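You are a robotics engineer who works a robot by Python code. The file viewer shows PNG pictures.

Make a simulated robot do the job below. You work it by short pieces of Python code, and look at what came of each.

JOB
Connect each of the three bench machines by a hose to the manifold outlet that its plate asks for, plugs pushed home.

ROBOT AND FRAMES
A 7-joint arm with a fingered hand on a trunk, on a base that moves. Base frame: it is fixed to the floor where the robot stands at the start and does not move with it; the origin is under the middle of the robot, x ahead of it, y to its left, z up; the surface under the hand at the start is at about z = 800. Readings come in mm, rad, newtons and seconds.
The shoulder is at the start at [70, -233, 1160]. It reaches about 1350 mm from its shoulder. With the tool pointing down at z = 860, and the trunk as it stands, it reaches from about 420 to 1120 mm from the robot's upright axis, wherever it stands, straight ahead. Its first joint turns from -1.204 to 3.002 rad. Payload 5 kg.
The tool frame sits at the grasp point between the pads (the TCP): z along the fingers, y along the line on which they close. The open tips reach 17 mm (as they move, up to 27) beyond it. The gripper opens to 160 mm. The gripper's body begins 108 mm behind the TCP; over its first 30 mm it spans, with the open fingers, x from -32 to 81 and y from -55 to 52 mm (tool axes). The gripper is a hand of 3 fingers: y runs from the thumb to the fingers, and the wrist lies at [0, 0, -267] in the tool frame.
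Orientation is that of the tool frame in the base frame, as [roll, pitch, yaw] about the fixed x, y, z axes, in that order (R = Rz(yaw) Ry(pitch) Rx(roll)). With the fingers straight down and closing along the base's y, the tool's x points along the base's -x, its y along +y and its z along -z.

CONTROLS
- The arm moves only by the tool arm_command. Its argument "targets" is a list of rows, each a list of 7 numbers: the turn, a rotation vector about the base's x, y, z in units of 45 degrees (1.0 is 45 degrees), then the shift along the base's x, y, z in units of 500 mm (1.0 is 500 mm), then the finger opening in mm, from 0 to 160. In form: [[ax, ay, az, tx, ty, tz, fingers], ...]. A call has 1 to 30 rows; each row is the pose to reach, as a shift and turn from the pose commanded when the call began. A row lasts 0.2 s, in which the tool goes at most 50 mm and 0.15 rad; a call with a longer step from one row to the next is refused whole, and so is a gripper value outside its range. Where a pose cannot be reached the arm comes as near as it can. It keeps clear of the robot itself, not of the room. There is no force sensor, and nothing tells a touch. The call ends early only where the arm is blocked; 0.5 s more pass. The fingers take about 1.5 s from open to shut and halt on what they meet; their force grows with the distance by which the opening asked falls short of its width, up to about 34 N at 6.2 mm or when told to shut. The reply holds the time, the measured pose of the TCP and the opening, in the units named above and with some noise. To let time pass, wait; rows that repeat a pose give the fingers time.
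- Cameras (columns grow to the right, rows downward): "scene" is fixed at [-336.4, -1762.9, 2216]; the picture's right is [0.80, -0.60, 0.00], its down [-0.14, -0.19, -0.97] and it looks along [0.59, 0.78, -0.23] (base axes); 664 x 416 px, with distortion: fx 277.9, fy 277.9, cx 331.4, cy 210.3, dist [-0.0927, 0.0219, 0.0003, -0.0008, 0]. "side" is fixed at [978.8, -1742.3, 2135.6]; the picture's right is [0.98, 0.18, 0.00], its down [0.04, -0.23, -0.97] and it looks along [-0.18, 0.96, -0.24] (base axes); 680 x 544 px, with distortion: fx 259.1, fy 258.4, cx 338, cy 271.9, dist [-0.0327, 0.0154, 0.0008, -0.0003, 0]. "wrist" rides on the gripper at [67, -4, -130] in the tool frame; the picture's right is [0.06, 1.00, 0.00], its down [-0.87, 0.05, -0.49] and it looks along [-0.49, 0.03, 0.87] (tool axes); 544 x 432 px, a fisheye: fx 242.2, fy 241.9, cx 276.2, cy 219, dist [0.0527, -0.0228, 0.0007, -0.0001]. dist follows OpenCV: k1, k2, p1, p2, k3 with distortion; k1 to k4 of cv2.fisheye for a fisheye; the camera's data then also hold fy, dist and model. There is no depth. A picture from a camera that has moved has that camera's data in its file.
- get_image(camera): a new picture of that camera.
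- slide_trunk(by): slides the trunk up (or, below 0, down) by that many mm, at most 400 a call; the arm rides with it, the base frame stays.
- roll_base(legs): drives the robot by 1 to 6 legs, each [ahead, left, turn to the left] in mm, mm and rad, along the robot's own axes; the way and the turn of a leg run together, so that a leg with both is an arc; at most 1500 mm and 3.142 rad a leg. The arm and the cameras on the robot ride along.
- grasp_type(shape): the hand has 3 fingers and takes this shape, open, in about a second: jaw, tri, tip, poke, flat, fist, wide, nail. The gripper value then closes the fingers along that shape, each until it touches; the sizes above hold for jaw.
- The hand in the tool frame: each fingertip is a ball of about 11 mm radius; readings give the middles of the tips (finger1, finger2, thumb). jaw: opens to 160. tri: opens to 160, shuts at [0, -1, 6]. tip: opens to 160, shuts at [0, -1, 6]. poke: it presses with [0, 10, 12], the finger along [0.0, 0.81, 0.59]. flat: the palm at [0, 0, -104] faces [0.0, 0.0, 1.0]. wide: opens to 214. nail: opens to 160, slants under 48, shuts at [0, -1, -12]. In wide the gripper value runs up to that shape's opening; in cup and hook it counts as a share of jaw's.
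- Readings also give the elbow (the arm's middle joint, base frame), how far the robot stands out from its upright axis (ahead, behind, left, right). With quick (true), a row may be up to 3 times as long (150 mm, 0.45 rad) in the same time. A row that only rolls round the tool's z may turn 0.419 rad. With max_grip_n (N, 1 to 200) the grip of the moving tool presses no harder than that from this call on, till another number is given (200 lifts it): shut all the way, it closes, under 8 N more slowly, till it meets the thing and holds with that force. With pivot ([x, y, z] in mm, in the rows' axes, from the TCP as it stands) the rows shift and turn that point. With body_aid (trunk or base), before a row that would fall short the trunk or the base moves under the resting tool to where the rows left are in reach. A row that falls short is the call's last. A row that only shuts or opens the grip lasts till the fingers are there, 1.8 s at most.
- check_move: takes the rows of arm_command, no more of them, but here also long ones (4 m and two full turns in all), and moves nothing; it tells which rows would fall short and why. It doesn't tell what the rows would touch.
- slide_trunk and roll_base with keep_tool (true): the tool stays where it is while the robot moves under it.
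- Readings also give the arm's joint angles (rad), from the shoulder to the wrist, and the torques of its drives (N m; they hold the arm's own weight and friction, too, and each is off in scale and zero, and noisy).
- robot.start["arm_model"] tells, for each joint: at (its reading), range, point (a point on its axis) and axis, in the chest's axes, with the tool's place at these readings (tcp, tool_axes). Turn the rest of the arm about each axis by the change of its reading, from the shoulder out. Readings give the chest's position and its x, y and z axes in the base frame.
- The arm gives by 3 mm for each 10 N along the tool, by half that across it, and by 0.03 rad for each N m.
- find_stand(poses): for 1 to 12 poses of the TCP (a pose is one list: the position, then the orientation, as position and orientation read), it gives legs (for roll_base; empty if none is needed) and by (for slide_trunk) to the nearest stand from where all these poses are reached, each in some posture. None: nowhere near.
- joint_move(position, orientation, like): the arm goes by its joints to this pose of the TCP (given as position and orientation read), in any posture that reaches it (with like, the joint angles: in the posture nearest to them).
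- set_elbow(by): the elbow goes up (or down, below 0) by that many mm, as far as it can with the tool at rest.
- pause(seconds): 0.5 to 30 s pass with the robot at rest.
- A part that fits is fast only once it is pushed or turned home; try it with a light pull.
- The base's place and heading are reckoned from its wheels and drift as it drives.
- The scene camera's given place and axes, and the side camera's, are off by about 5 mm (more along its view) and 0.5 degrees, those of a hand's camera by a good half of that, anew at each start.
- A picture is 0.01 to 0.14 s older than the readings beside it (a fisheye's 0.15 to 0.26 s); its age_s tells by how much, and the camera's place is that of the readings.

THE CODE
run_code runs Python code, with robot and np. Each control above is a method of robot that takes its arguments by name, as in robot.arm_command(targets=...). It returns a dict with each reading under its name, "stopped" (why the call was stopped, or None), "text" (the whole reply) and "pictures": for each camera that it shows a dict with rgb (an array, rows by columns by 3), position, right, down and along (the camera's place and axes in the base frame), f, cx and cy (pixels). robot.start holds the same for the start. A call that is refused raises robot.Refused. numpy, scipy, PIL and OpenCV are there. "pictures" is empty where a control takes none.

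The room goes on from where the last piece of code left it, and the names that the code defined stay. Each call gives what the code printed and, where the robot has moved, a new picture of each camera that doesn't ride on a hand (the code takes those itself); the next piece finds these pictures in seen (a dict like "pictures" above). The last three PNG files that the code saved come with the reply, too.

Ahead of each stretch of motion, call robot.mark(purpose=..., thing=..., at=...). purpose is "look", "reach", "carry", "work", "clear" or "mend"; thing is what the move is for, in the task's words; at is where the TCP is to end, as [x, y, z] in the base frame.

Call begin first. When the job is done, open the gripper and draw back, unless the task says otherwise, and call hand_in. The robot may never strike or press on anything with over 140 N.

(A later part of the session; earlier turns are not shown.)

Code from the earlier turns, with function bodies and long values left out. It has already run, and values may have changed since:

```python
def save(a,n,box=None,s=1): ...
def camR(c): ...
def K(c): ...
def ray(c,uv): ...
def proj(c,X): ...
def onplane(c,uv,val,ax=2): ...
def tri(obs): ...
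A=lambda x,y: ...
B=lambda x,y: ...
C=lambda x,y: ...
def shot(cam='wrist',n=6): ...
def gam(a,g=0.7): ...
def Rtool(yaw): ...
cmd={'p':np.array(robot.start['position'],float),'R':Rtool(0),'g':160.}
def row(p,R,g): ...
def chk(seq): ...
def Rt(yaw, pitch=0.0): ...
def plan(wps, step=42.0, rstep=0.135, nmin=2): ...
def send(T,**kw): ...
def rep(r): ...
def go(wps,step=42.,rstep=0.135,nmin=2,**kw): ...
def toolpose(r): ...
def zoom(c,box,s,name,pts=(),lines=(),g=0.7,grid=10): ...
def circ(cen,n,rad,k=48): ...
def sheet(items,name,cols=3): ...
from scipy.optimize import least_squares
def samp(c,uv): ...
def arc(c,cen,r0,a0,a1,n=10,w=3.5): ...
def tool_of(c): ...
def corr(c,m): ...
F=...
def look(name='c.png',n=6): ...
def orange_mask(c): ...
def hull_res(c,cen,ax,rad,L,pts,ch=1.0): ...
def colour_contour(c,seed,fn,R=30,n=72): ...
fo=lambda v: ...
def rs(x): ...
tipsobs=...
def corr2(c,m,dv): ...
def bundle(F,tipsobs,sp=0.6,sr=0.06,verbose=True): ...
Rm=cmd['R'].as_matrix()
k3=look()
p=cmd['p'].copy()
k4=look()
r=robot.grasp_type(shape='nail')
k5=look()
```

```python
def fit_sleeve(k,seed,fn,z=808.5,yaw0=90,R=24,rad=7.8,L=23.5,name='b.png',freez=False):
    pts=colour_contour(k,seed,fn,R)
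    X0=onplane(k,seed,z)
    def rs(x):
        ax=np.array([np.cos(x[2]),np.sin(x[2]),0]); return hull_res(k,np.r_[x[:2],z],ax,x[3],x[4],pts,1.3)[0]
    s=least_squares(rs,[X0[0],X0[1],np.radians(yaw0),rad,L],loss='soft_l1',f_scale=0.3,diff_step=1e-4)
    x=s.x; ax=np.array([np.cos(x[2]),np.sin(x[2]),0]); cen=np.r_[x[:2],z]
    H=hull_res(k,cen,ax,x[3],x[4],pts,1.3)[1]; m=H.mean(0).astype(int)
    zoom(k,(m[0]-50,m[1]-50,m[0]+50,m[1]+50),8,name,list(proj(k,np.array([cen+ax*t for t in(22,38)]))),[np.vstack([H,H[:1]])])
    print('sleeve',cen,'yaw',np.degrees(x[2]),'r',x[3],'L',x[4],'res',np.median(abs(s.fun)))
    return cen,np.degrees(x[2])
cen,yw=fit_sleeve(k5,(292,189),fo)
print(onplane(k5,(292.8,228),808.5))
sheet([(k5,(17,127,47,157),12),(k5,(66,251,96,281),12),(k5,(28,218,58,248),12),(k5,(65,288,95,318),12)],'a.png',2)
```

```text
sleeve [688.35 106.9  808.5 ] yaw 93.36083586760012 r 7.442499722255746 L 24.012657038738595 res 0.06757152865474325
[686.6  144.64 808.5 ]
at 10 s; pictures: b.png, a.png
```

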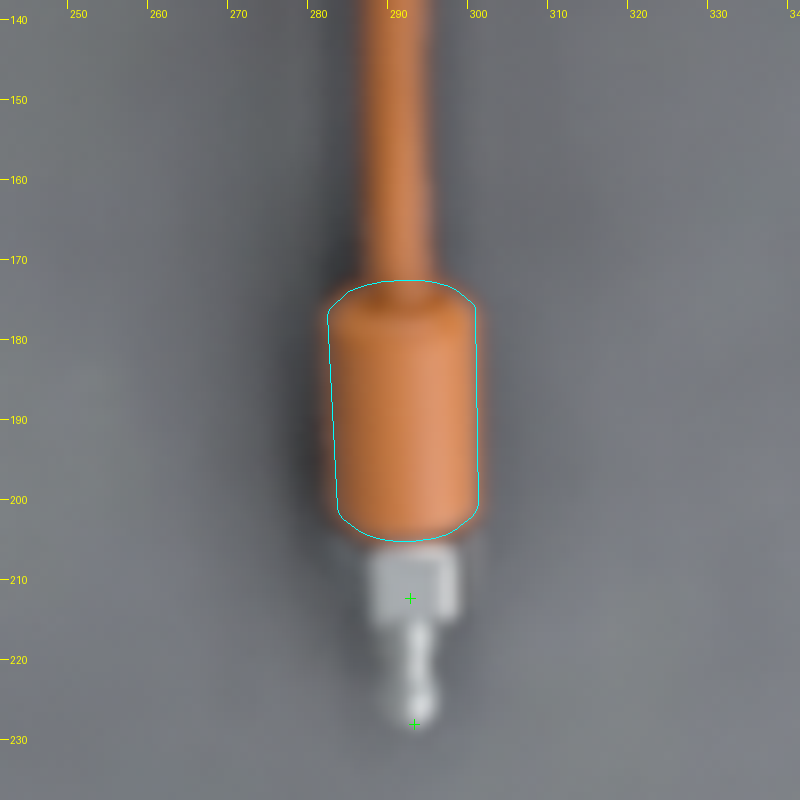

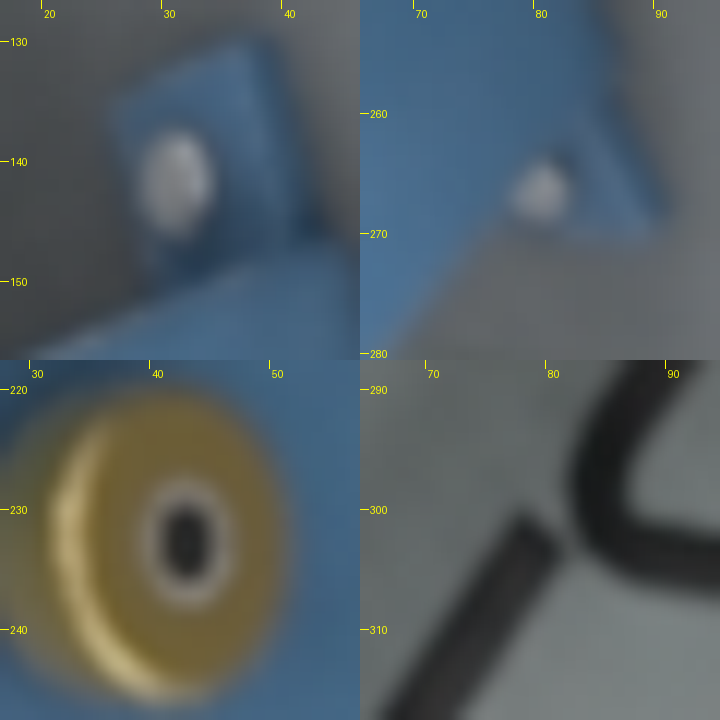

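```python
w5=k5['raw']
F['scrR'].append((w5,(31.3,141.8)));F['scrL'].append((w5,(80.7,266.4)));F['glue'].append((w5,(43.1,232.8)));F['pipe'].append((w5,(79.9,302)))
MT,XS,V=bundle(F,tipsobs,0.6,0.06)
off=np.array([-1.8,0.9,0.4])
tgt=np.array([688.4,107.2,828])
r=go([(tgt-off+[2,0,14],92,60),(tgt-off,93.3,30)],step=14)
k6=look()
zoom(k6,(200,150,370,270),7,'a.png')
```

```text
views [[ 0.25  0.51 -0.09  0.02 -0.01  0.01]
 [ 0.64 -0.39 -1.   -0.01  0.01 -0.  ]
 [-0.07 -0.06 -0.09 -0.01  0.01  0.01]
 [-0.82 -0.07  1.17  0.02 -0.03 -0.01]]
scrR [958.39  40.54 811.56] [ 0.  -0.1  0.1  0.  -0.1 -0. ]
scrL [950.18 203.93 810.04] [ 0.1  0.   0.3 -0.2 -0.4  0.1  0.1 -0. ]
glue [915.2  119.75 861.86] [ 0. -0.  0.  0. -0. -0.]
oslv [683.71 104.73 810.15] [ 0.2  0.4  0.   0.   0.2 -0.1]
otip [681.01 141.69 809.29] [-0.1 -0.4 -0.3 -0.3  0.   0.3]
ytip [584.78 207.68 808.47] [ 0.1  0.1 -0.1 -0.   0.2 -0. ]
pipe [1108.98  370.56  743.28] [-0.   0.1 -0.   0.1 -0.1 -0.   0.1 -0.1]
mount [ 2.51 -4.27  1.12  0.09  0.21 -0.38 11.24] sd [0.51 0.49 0.58 0.14 0.15 0.15 0.15] cost 39.37845938850068 sdX [1.6  1.16 1.73]
t 11.2 stop None cmd [690.2 106.3 827.6] err [-2.9  0.8  0.8] roterr deg [ 0.   -0.03 -0.16] grip 90.3
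   tips [[14.8, 49.4, 6.5], [-15.1, 48.9, 5.4], [-0.2, -62.8, 4.3]] q [2.073, 0.082, -2.164, 1.826, -0.929, 0.351, 0.084] tau [47.06, 6.85, 11.0, -8.07, 0.53, -0.09, -0.1]
tool [688.69 105.92 827.64] err [-1.51 -0.38  0.04] rot [-0.01 -0.23 -0.21]
at 12 s; pictures: scene, side, c.png, a.png
```

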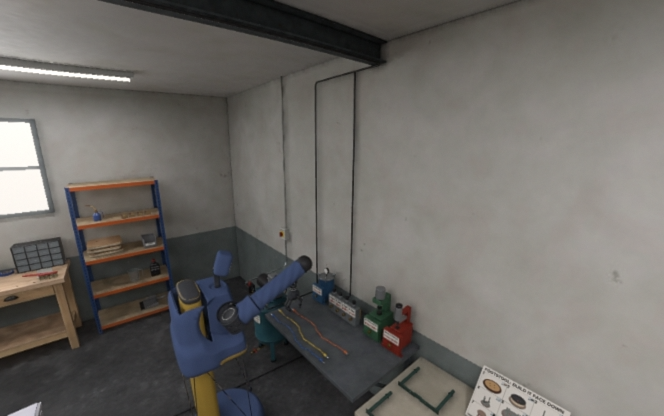

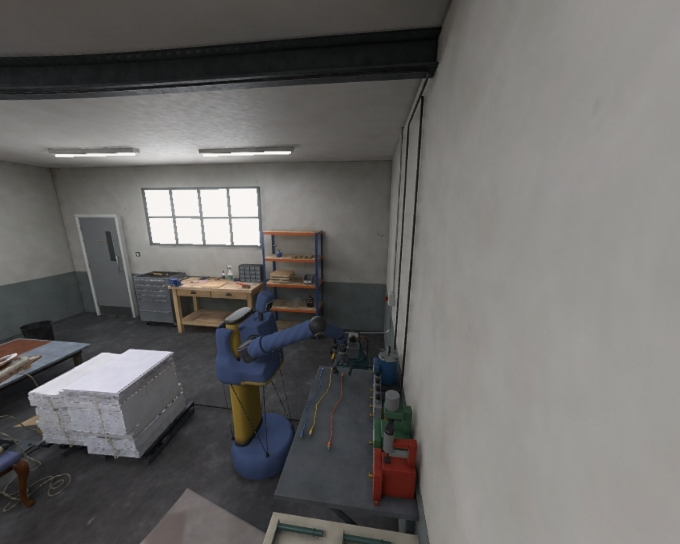

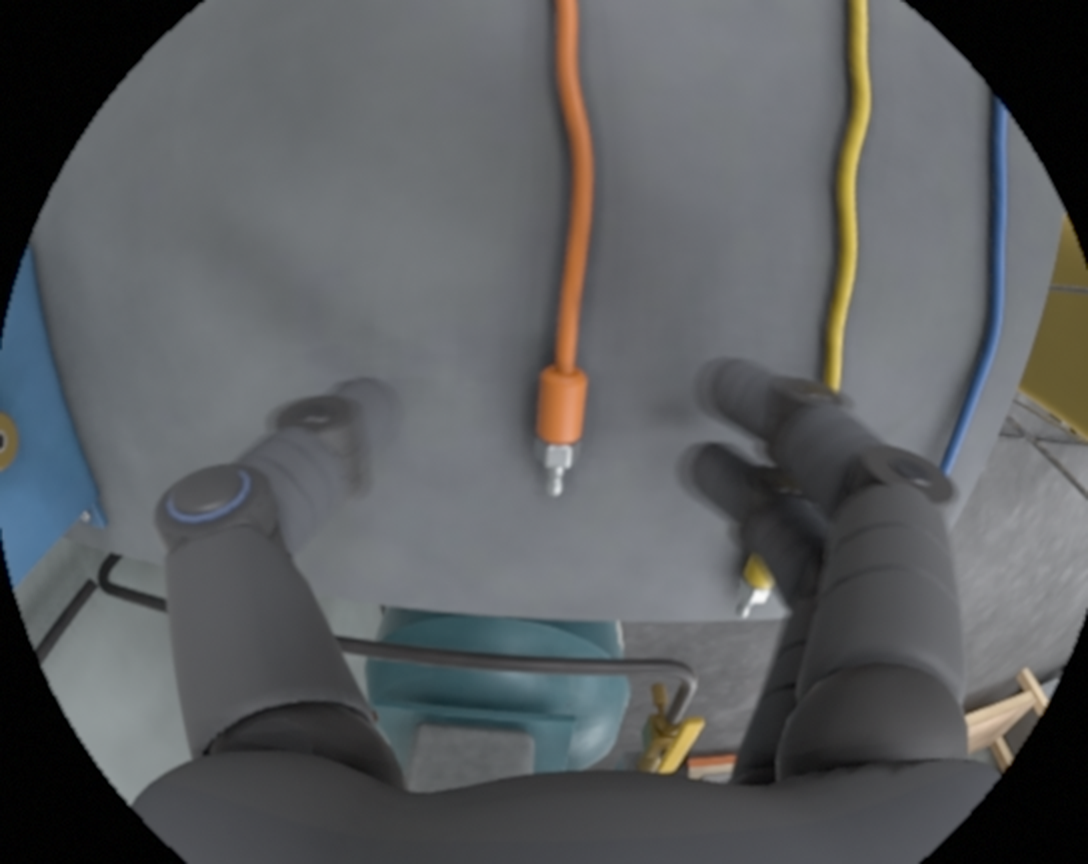

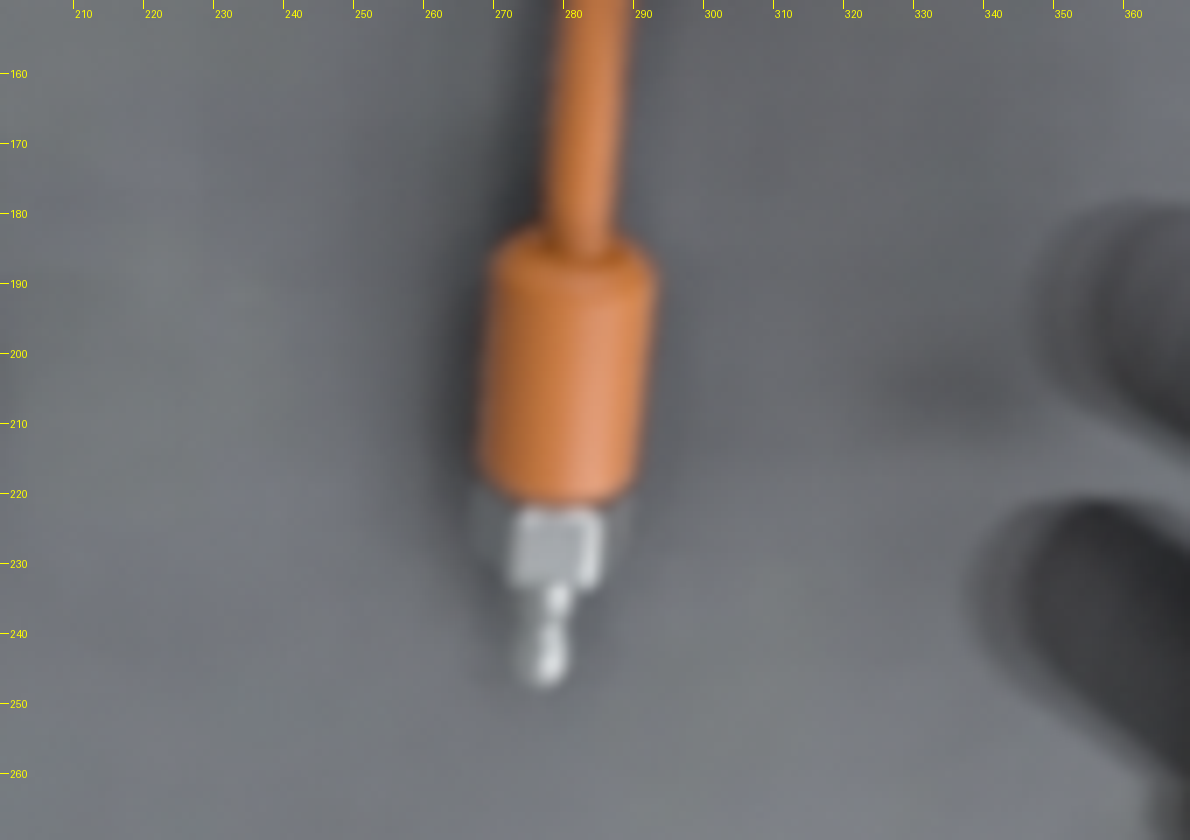

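```python
r=robot.pause(seconds=0.5); rep(r)
k6=look()
p,Rm=k6['tp'],k6['tR']
L=[proj(k6,circ(p+Rm@np.array(t),p+Rm@np.array(t)-k6['position'],11)) for t in r['fingertips']]
zoom(k6,(200,150,370,270),7,'a.png',(),L)
cen,yw=fit_sleeve(k6,(280,203),fo,R=26)
print((cen-p)@Rm)
```

```text
t 12.7 stop None cmd [690.2 106.3 827.6] err [-1.3  0.2  1.3] roterr deg [ 0.   -0.03 -0.16] grip 30.8
   tips [[14.7, 24.2, -11.6], [-15.3, 25.0, -12.3], [0.2, -27.6, -12.7]] q [2.073, 0.082, -2.164, 1.826, -0.929, 0.351, 0.082] tau [45.05, 5.12, 11.45, -6.29, 0.16, -0.11, -0.24]
tool [688.83 105.76 827.55] err [-1.37 -0.54 -0.05] rot [-0.01 -0.22 -0.24]
sleeve [689.31 105.68 808.5 ] yaw 93.2963310643481 r 7.4582909648219635 L 23.94068107594399 res 0.05622399270269324
[ 0.09 -0.41 19.06]
at 13 s; pictures: scene, side, c.png, a.png, b.png
```

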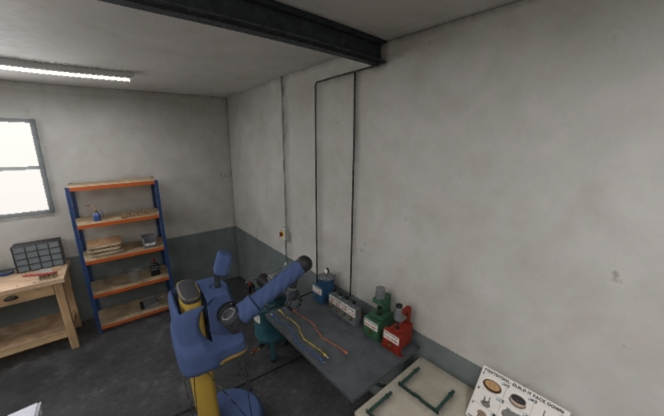

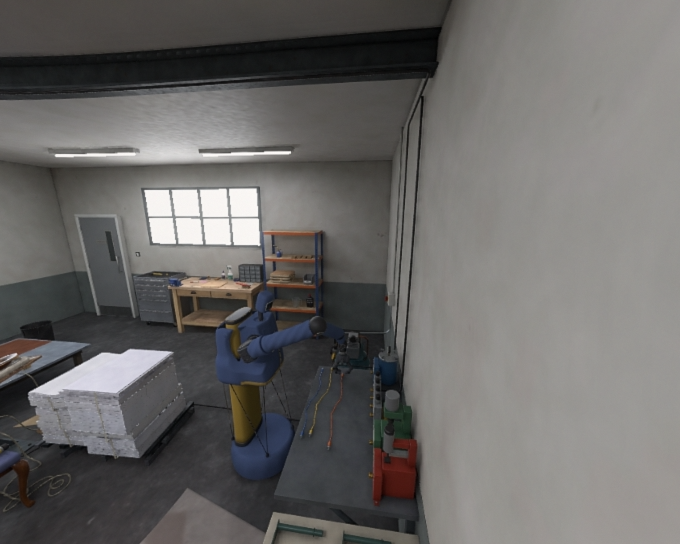

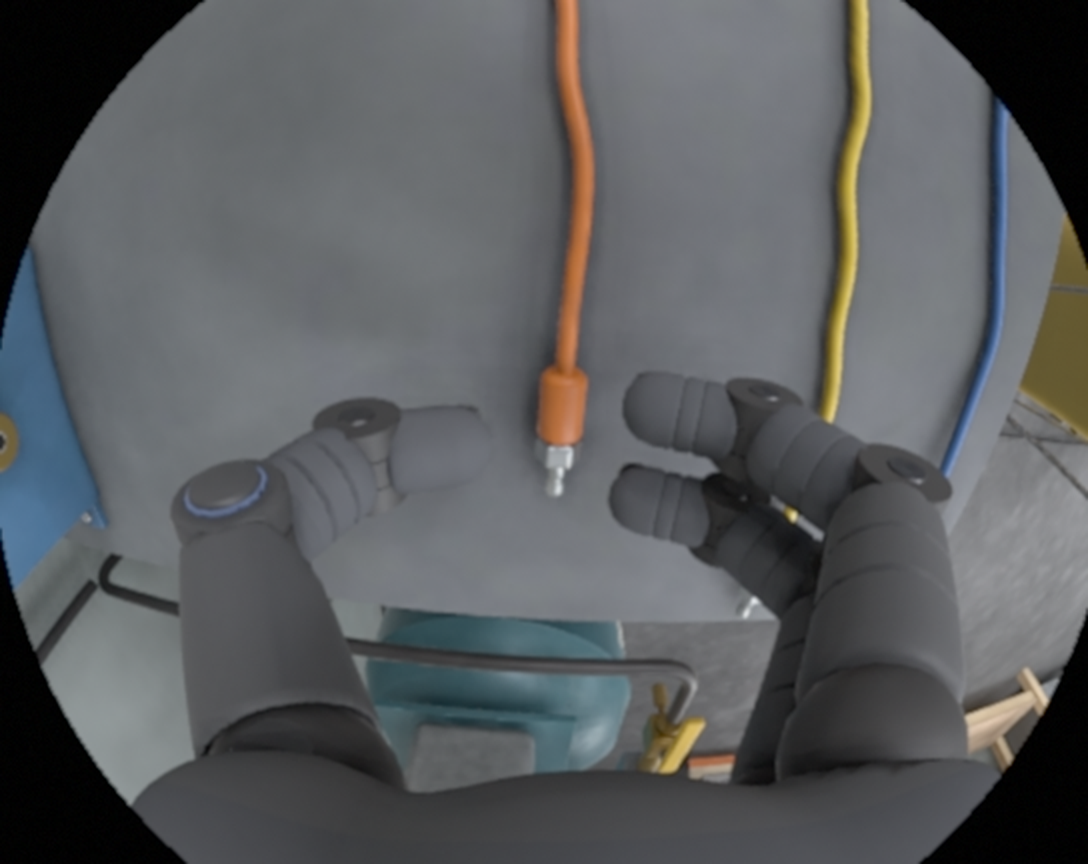

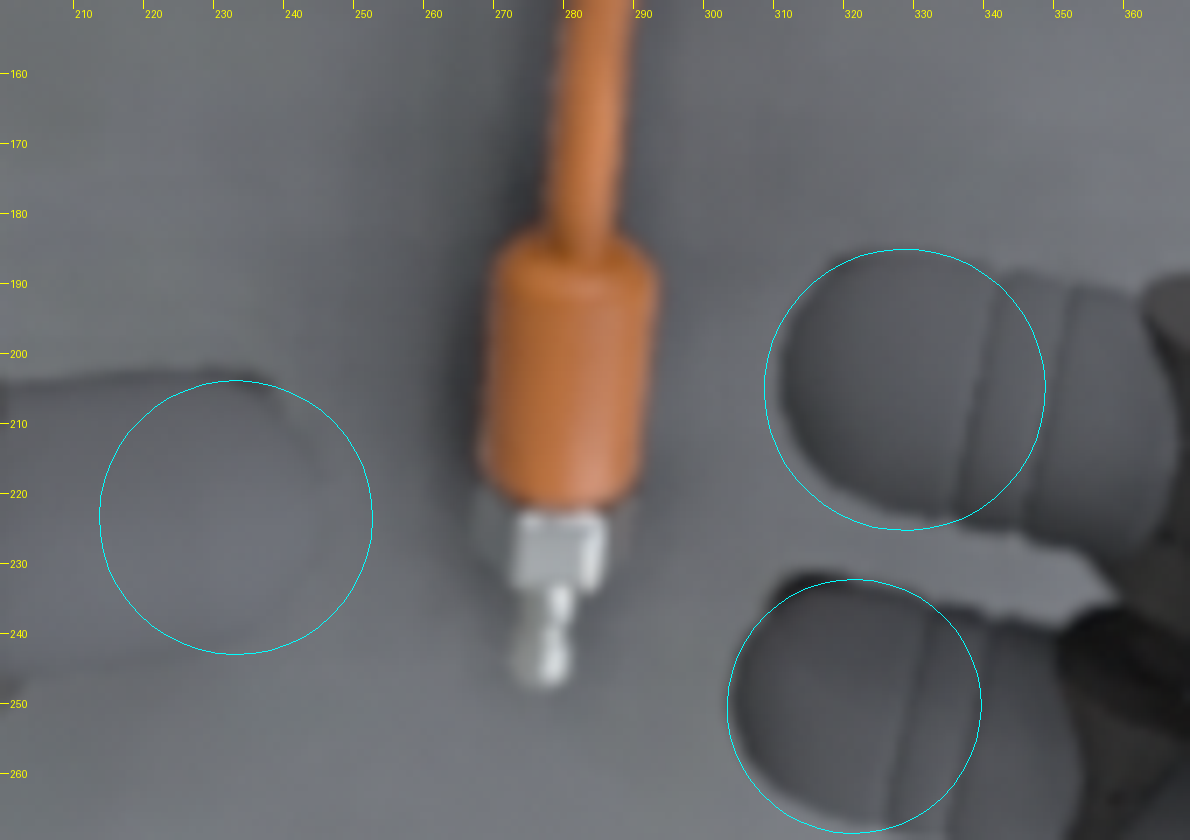

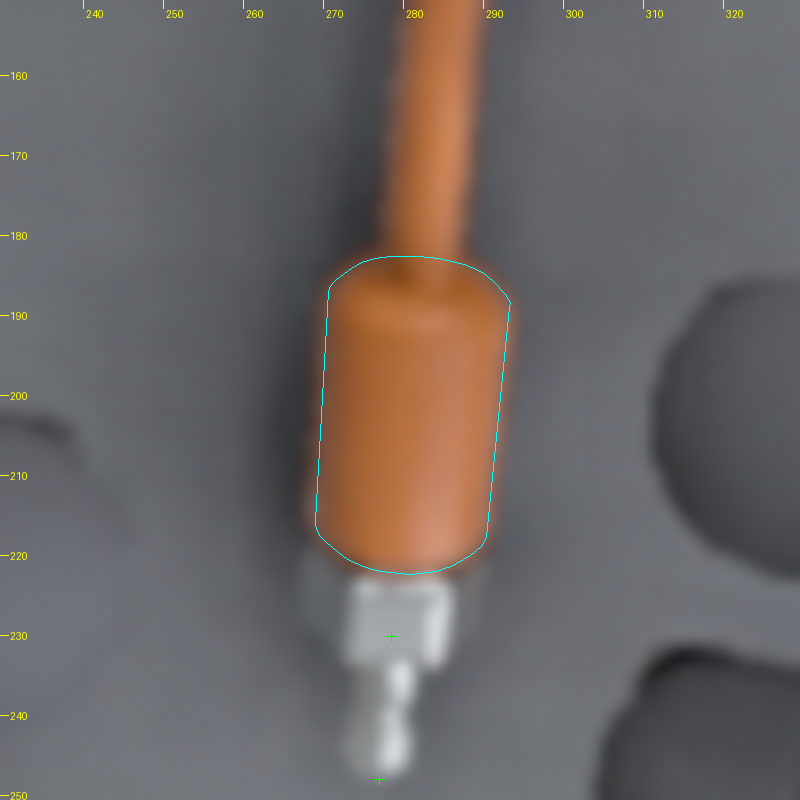

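```python
Rm=cmd['R'].as_matrix()
p=cmd['p']+Rm@np.array([-0.3,0.6,0]); p[2]=801.5
r=go([(p,93.3,30)],step=10)
k7=look()
zoom(k7,(200,150,370,290),7,'a.png')
```

```text
t 14.0 stop None cmd [689.58 106.56 801.5 ] err [-3.38 -0.06  2.4 ] roterr deg [ 0.   -0.03 -0.16] grip 30.3
   tips [[15.0, 26.0, -10.9], [-15.0, 25.8, -12.3], [0.6, -27.3, -12.4]] q [2.047, 0.072, -2.183, 1.822, -0.911, 0.323, 0.087] tau [46.71, 5.74, 12.31, -6.54, 0.33, -0.24, -0.07]
tool [687.87 106.71 802.4 ] err [-1.72  0.15  0.9 ] rot [-0.08 -0.05 -0.26]
at 14 s; pictures: scene, side, c.png, a.png
```

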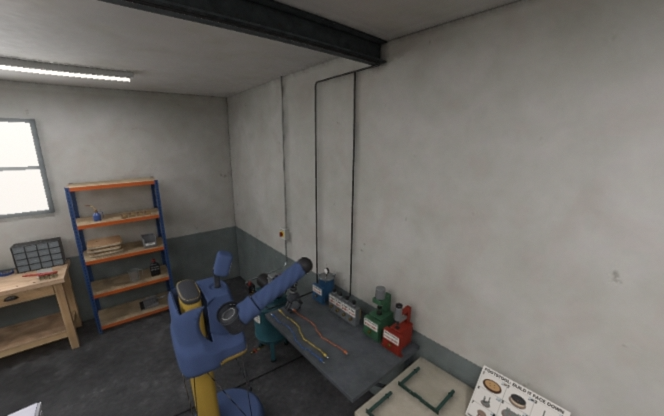

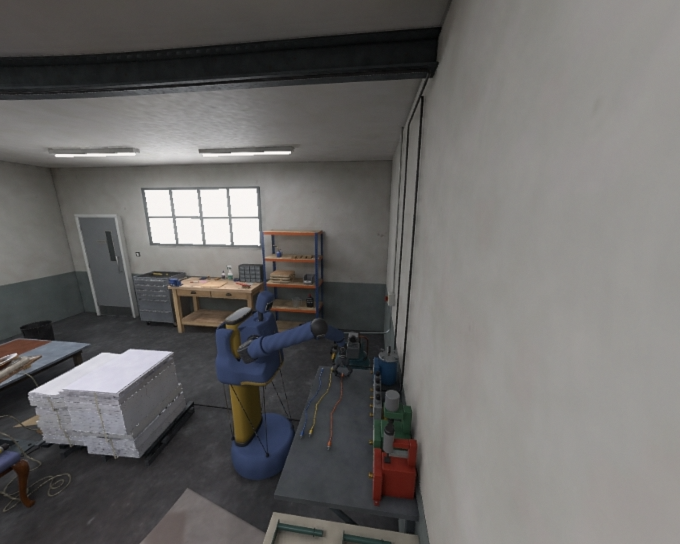

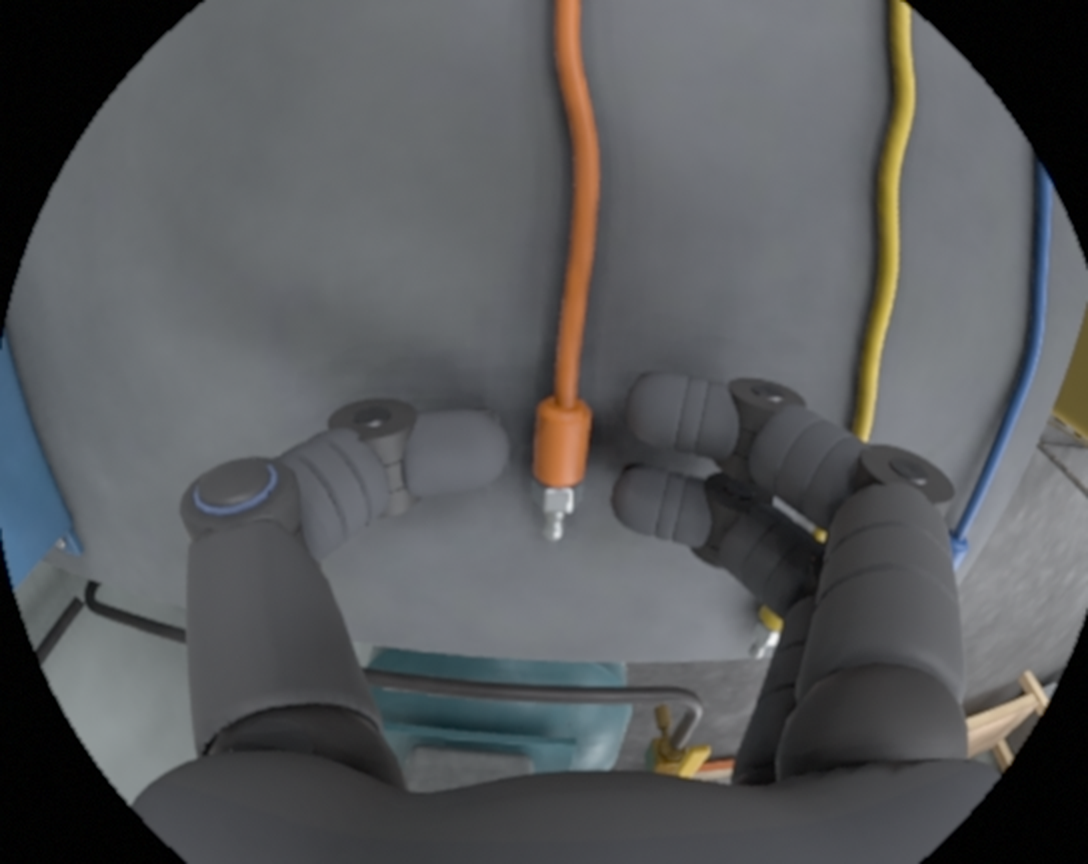

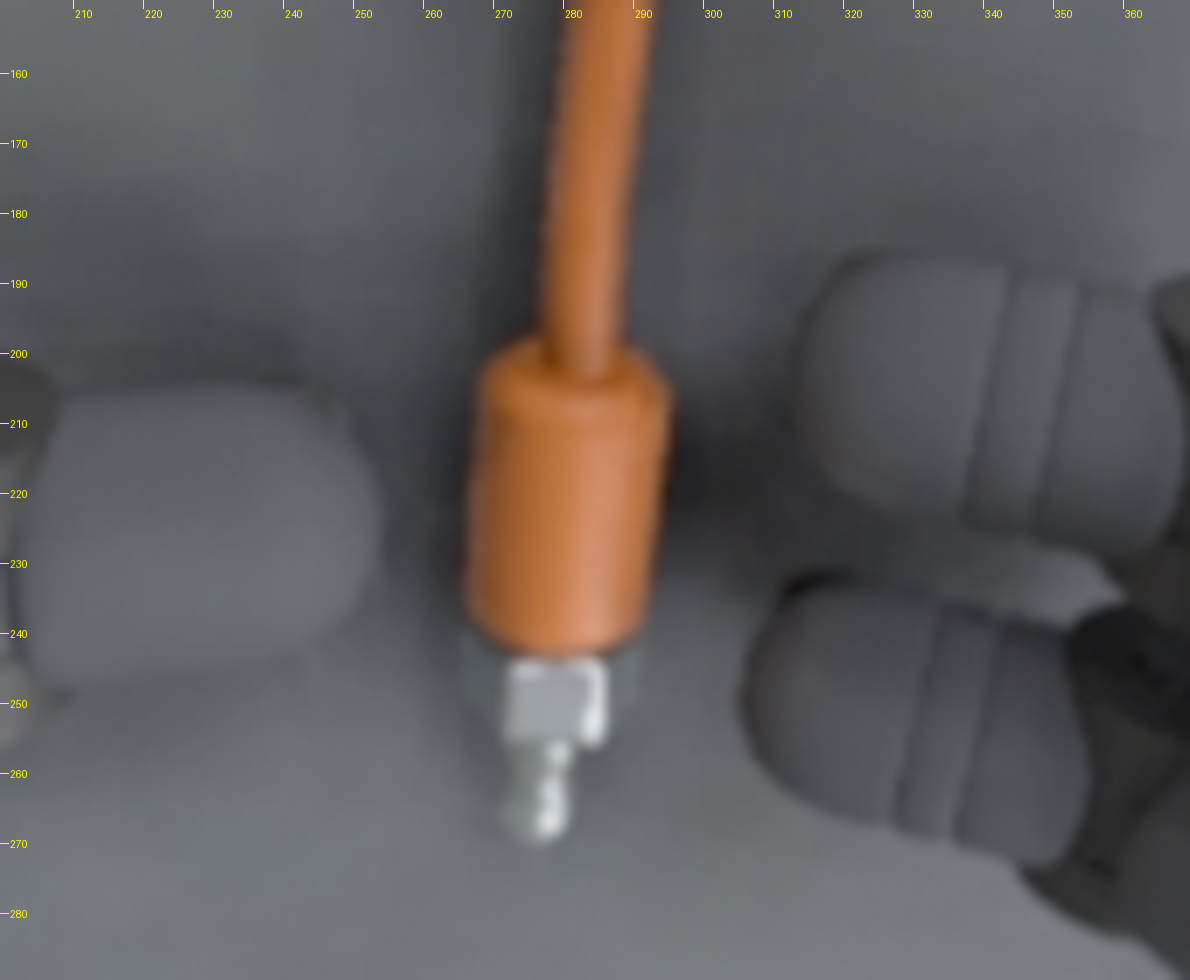

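```python
c7,_=fit_sleeve(k7,(280,221),fo,R=28); print((c7-k7['tp'])@k7['tR'])
r=send([list(cmd['p']+[0,0,-3])+[93.3,30,0]])
k8=look(None)
c8,_=fit_sleeve(k8,(280,223),fo,R=28); print((c8-k8['tp'])@k8['tR'])
print(proj(k7,c7),proj(k8,c8), 'expected shift for 3 mm',proj(k7,c7+[0,0,3])-proj(k7,c7))
zoom(k8,(200,150,370,290),7,'a.png')
```

```text
sleeve [688.81 106.56 808.5 ] yaw 92.86547626112426 r 7.436899693762097 L 23.705120973954582 res 0.07757210213678034
[ 0.21 -0.94 -6.1 ]
t 14.7 stop None cmd [689.58 106.56 798.5 ] err [-1.98  1.34  1.6 ] roterr deg [ 0.   -0.03 -0.16] grip 30.3
   tips [[15.0, 26.0, -10.9], [-15.0, 25.8, -12.3], [0.6, -27.3, -12.4]] q [2.042, 0.07, -2.185, 1.819, -0.911, 0.319, 0.086] tau [45.39, 7.79, 11.96, -6.81, 0.39, -0.13, -0.04]
tool [687.91 108.77 799.72] err [-1.67  2.2   1.22] rot [ 0.03 -0.13 -0.23]
sleeve [688.79 108.46 808.5 ] yaw 92.89473697001897 r 7.490477370443326 L 23.958198015611895 res 0.07872175852987784
[ 0.35 -0.88 -8.78]
[280.63 220.6 ] [280.82 222.7 ] expected shift for 3 mm [0.08 2.58]
at 15 s; pictures: scene, side, b.png, a.png
```

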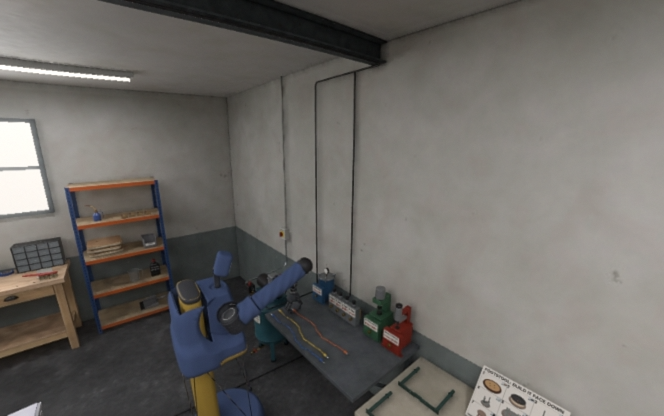

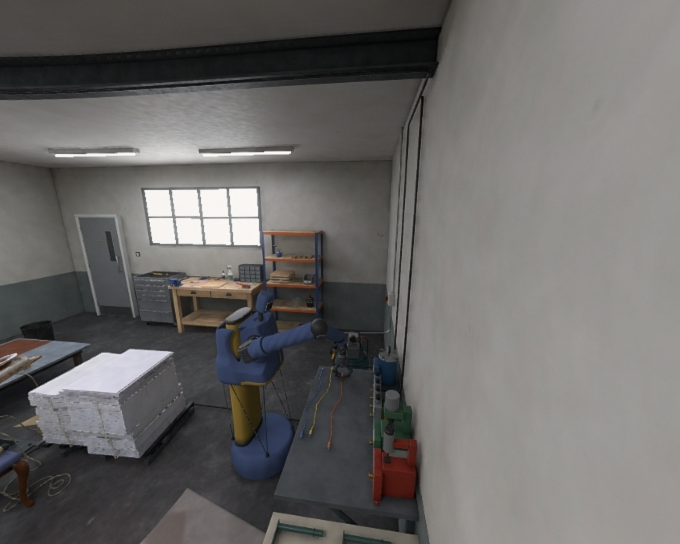

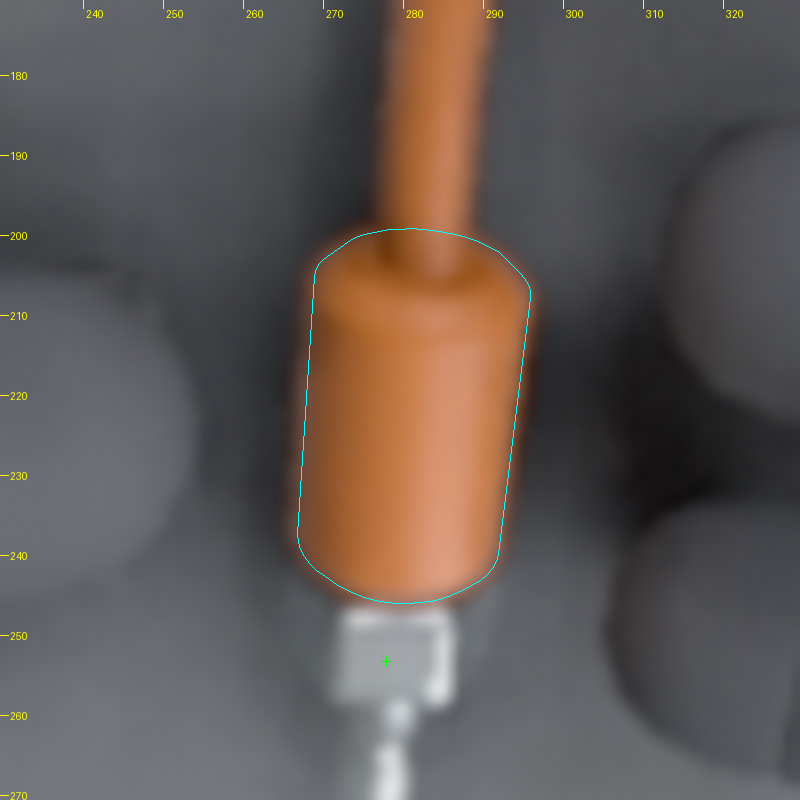

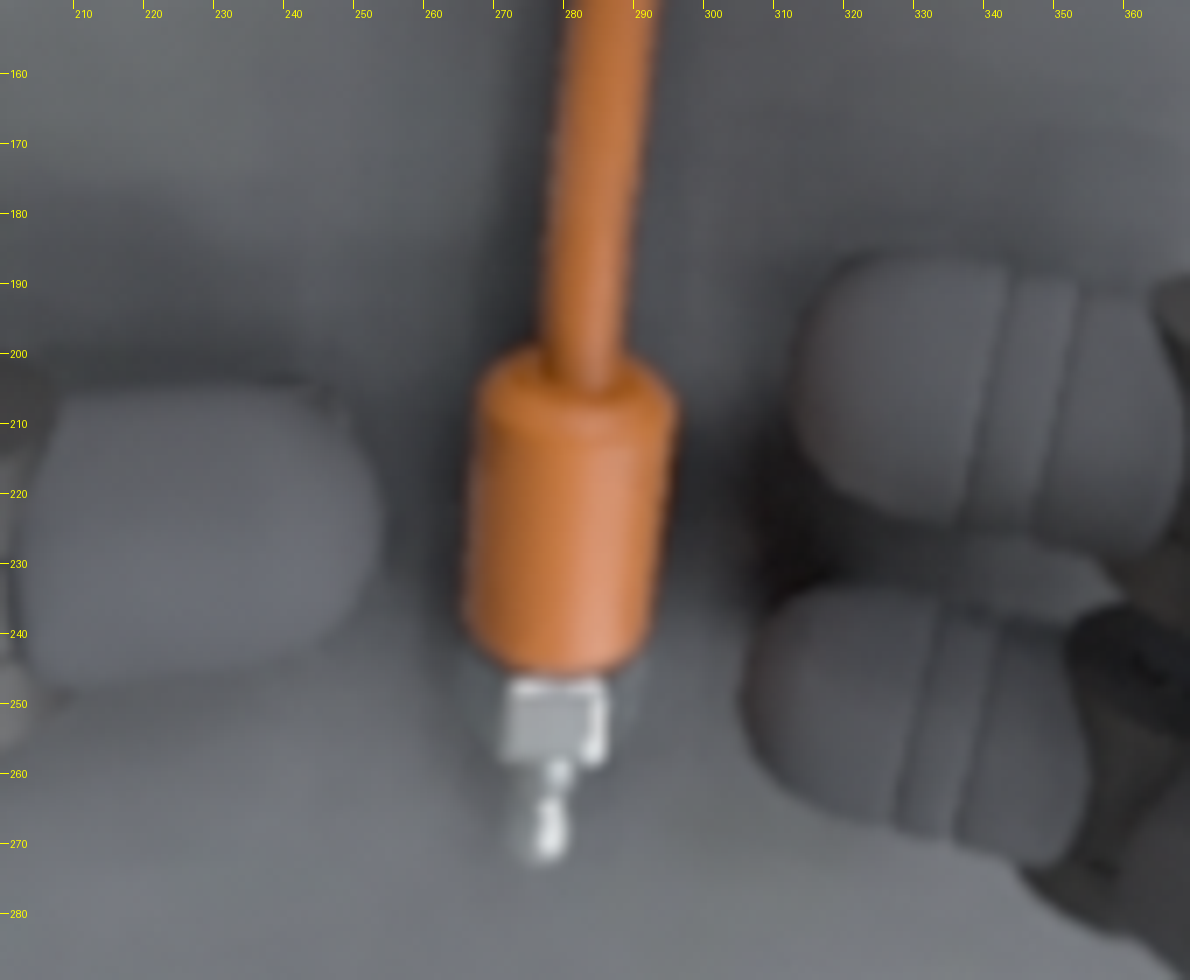

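```python
r=send([list(cmd['p']+[0,0,-3])+[93.3,30,0]])
k9=look(None)
c9,_=fit_sleeve(k9,(280,224),fo,R=28,name=None); print((c9-k9['tp'])@k9['tR'])
print(proj(k8,c8),proj(k9,c9))
zoom(k9,(200,150,370,290),7,'a.png')
```

```text
t 15.2 stop None cmd [689.58 106.56 795.5 ] err [-2.08  0.54  3.  ] roterr deg [ 0.12 -0.03 -0.16] grip 30.7
   tips [[14.7, 26.5, -12.0], [-15.0, 25.8, -12.3], [0.6, -27.3, -12.4]] q [2.04, 0.07, -2.185, 1.819, -0.911, 0.318, 0.084] tau [42.56, 3.6, 9.35, -8.39, 0.1, -0.18, -0.15]
tool [688.74 107.38 798.38] err [-0.85  0.81  2.88] rot [-0.01 -0.11 -0.28]
sleeve [689.41 106.64 808.5 ] yaw 92.80093198473259 r 7.4682559149148755 L 23.742819050779904 res 0.08636664701499208
[  0.78  -0.65 -10.12]
[280.82 222.7 ] [281.32 223.26]
at 15 s; pictures: scene, side, a.png
```

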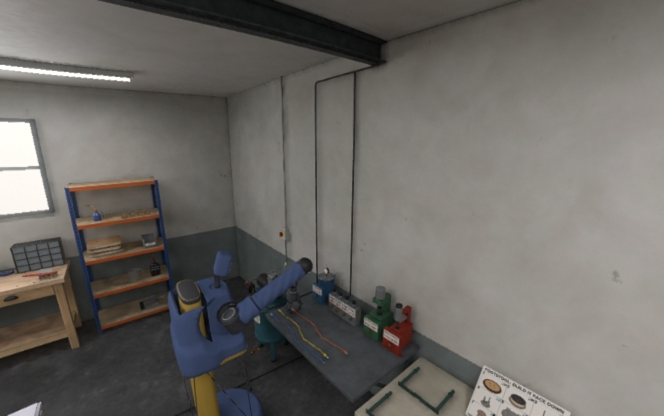

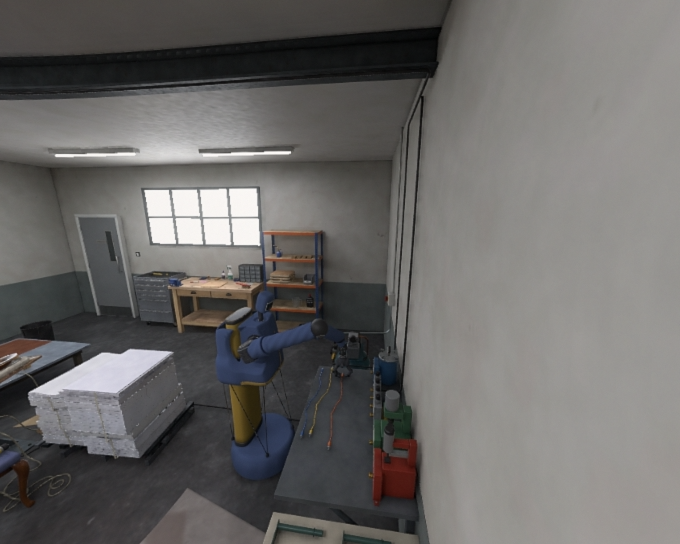

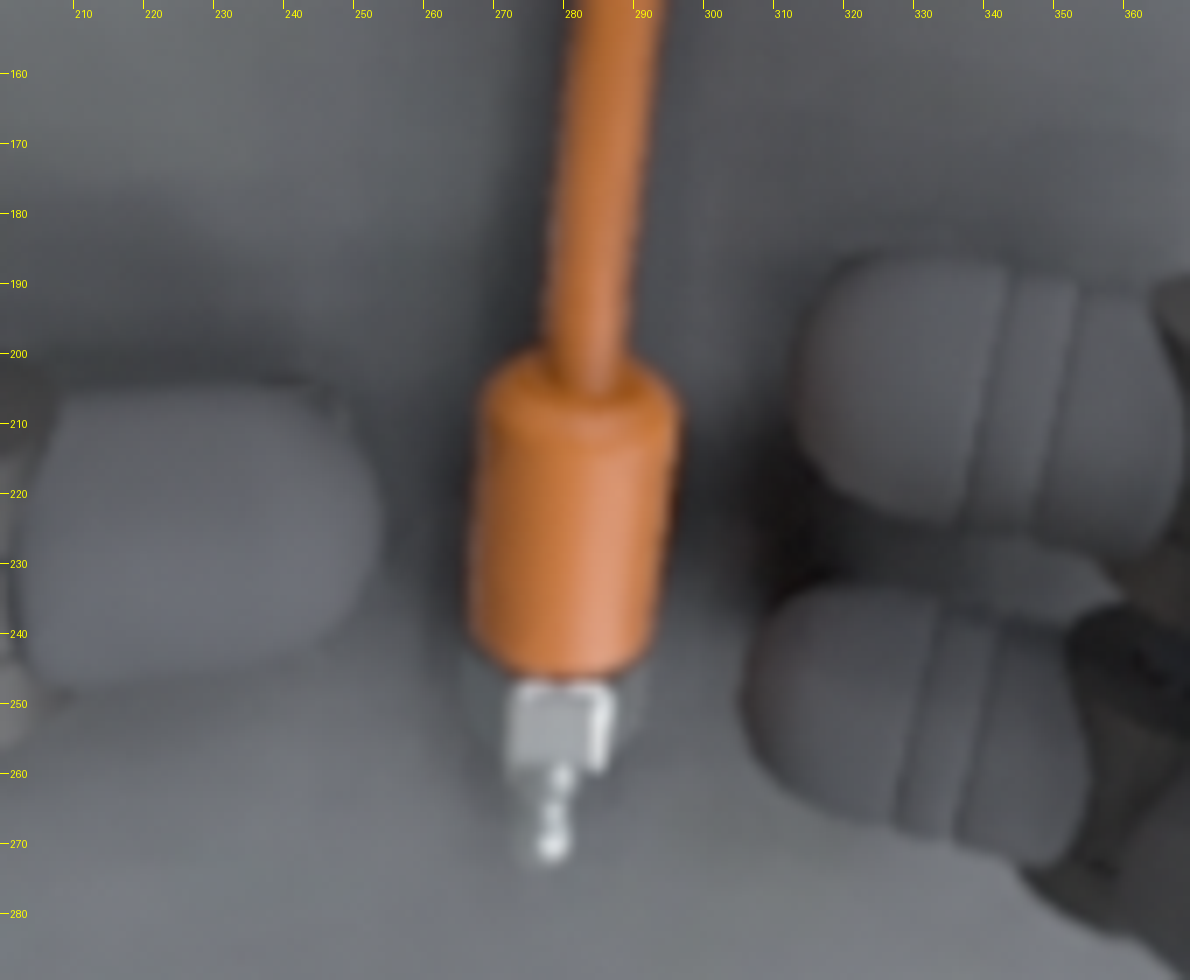

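```python
r=send([list(cmd['p'])+[93.3,0,0]],max_grip_n=10)
k10=look(None)
zoom(k10,(200,150,370,290),7,'a.png')
```

```text
t 15.9 stop None cmd [689.58 106.56 795.5 ] err [-1.98  0.54  2.7 ] roterr deg [ 0.12 -0.03 -0.16] grip 19.7
   tips [[14.8, 19.1, -11.8], [-14.3, 19.1, -12.7], [0.4, -20.9, -12.9]] q [2.04, 0.07, -2.187, 1.817, -0.909, 0.318, 0.084] tau [43.32, 6.02, 9.33, -6.51, 0.3, -0.46, 0.2]
tool [688.83 107.38 798.18] err [-0.75  0.81  2.68] rot [-0.01 -0.11 -0.28]
at 16 s; pictures: scene, side, a.png
```

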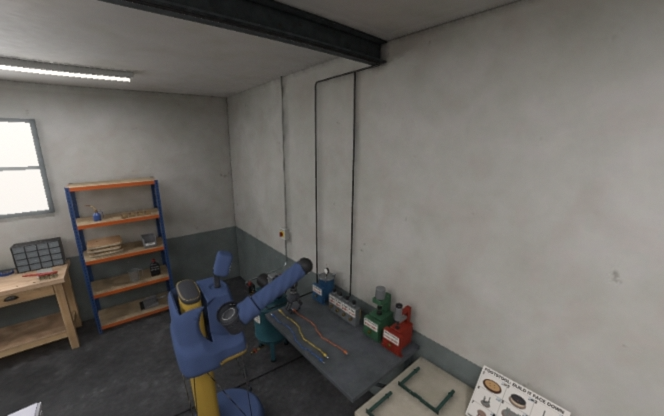

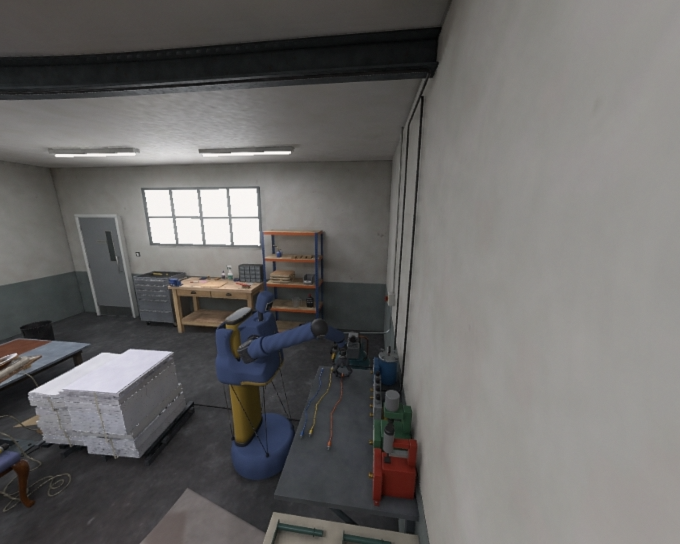

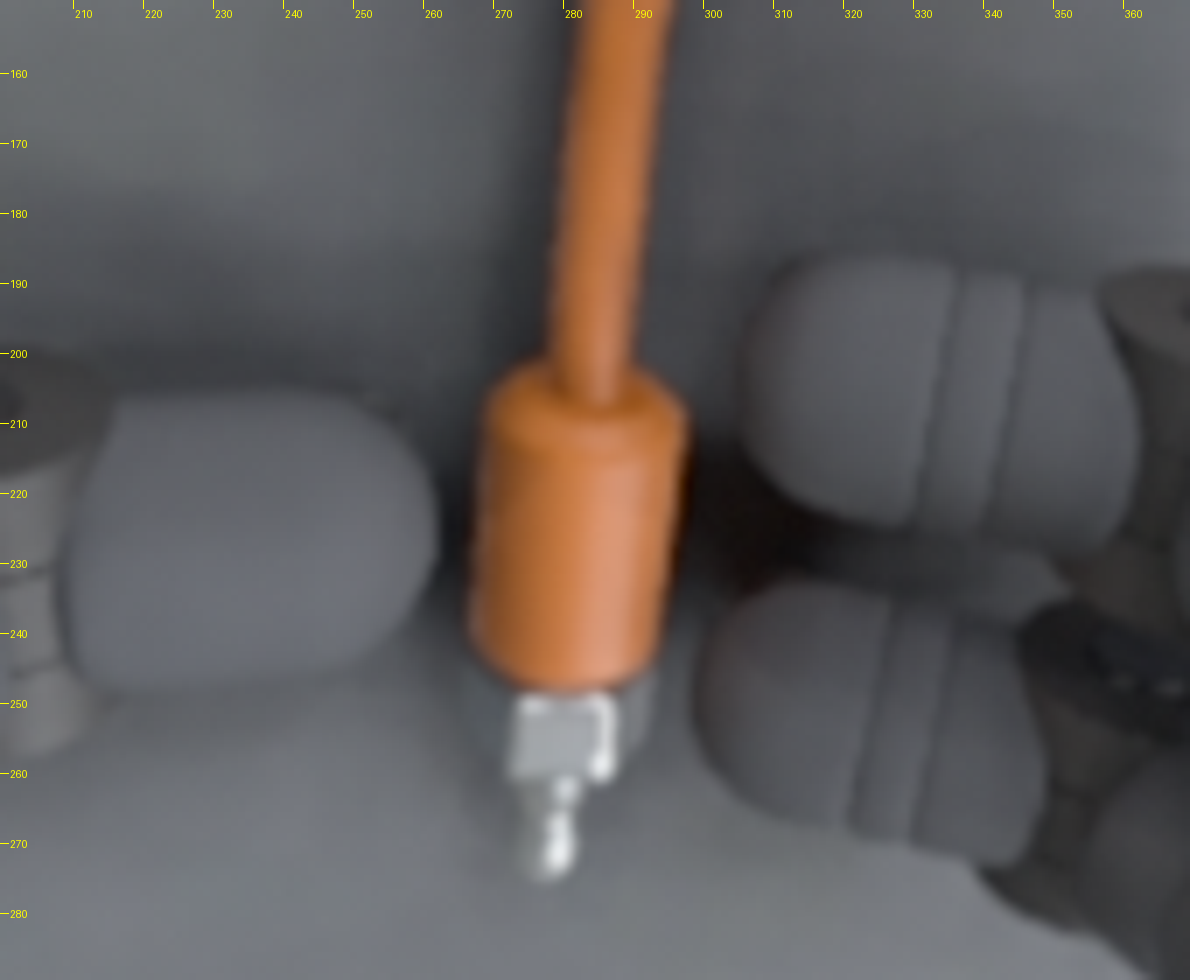

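```python
r=robot.pause(seconds=0.5); rep(r)
k10=look(None)
zoom(k10,(200,150,370,290),7,'a.png')
```

```text
t 16.4 stop None cmd [689.58 106.56 795.5 ] err [-1.88  0.64  3.  ] roterr deg [ 0.12 -0.03 -0.16] grip 12.4
   tips [[15.1, 15.3, -11.4], [-15.1, 15.1, -11.3], [-0.3, -20.1, -12.8]] q [2.04, 0.07, -2.185, 1.817, -0.911, 0.318, 0.084] tau [43.42, 6.09, 10.26, -6.52, 0.31, -0.5, 0.31]
tool [688.87 107.39 798.48] err [-0.72  0.82  2.98] rot [-0.01 -0.12 -0.29]
at 16 s; pictures: scene, side, a.png
```

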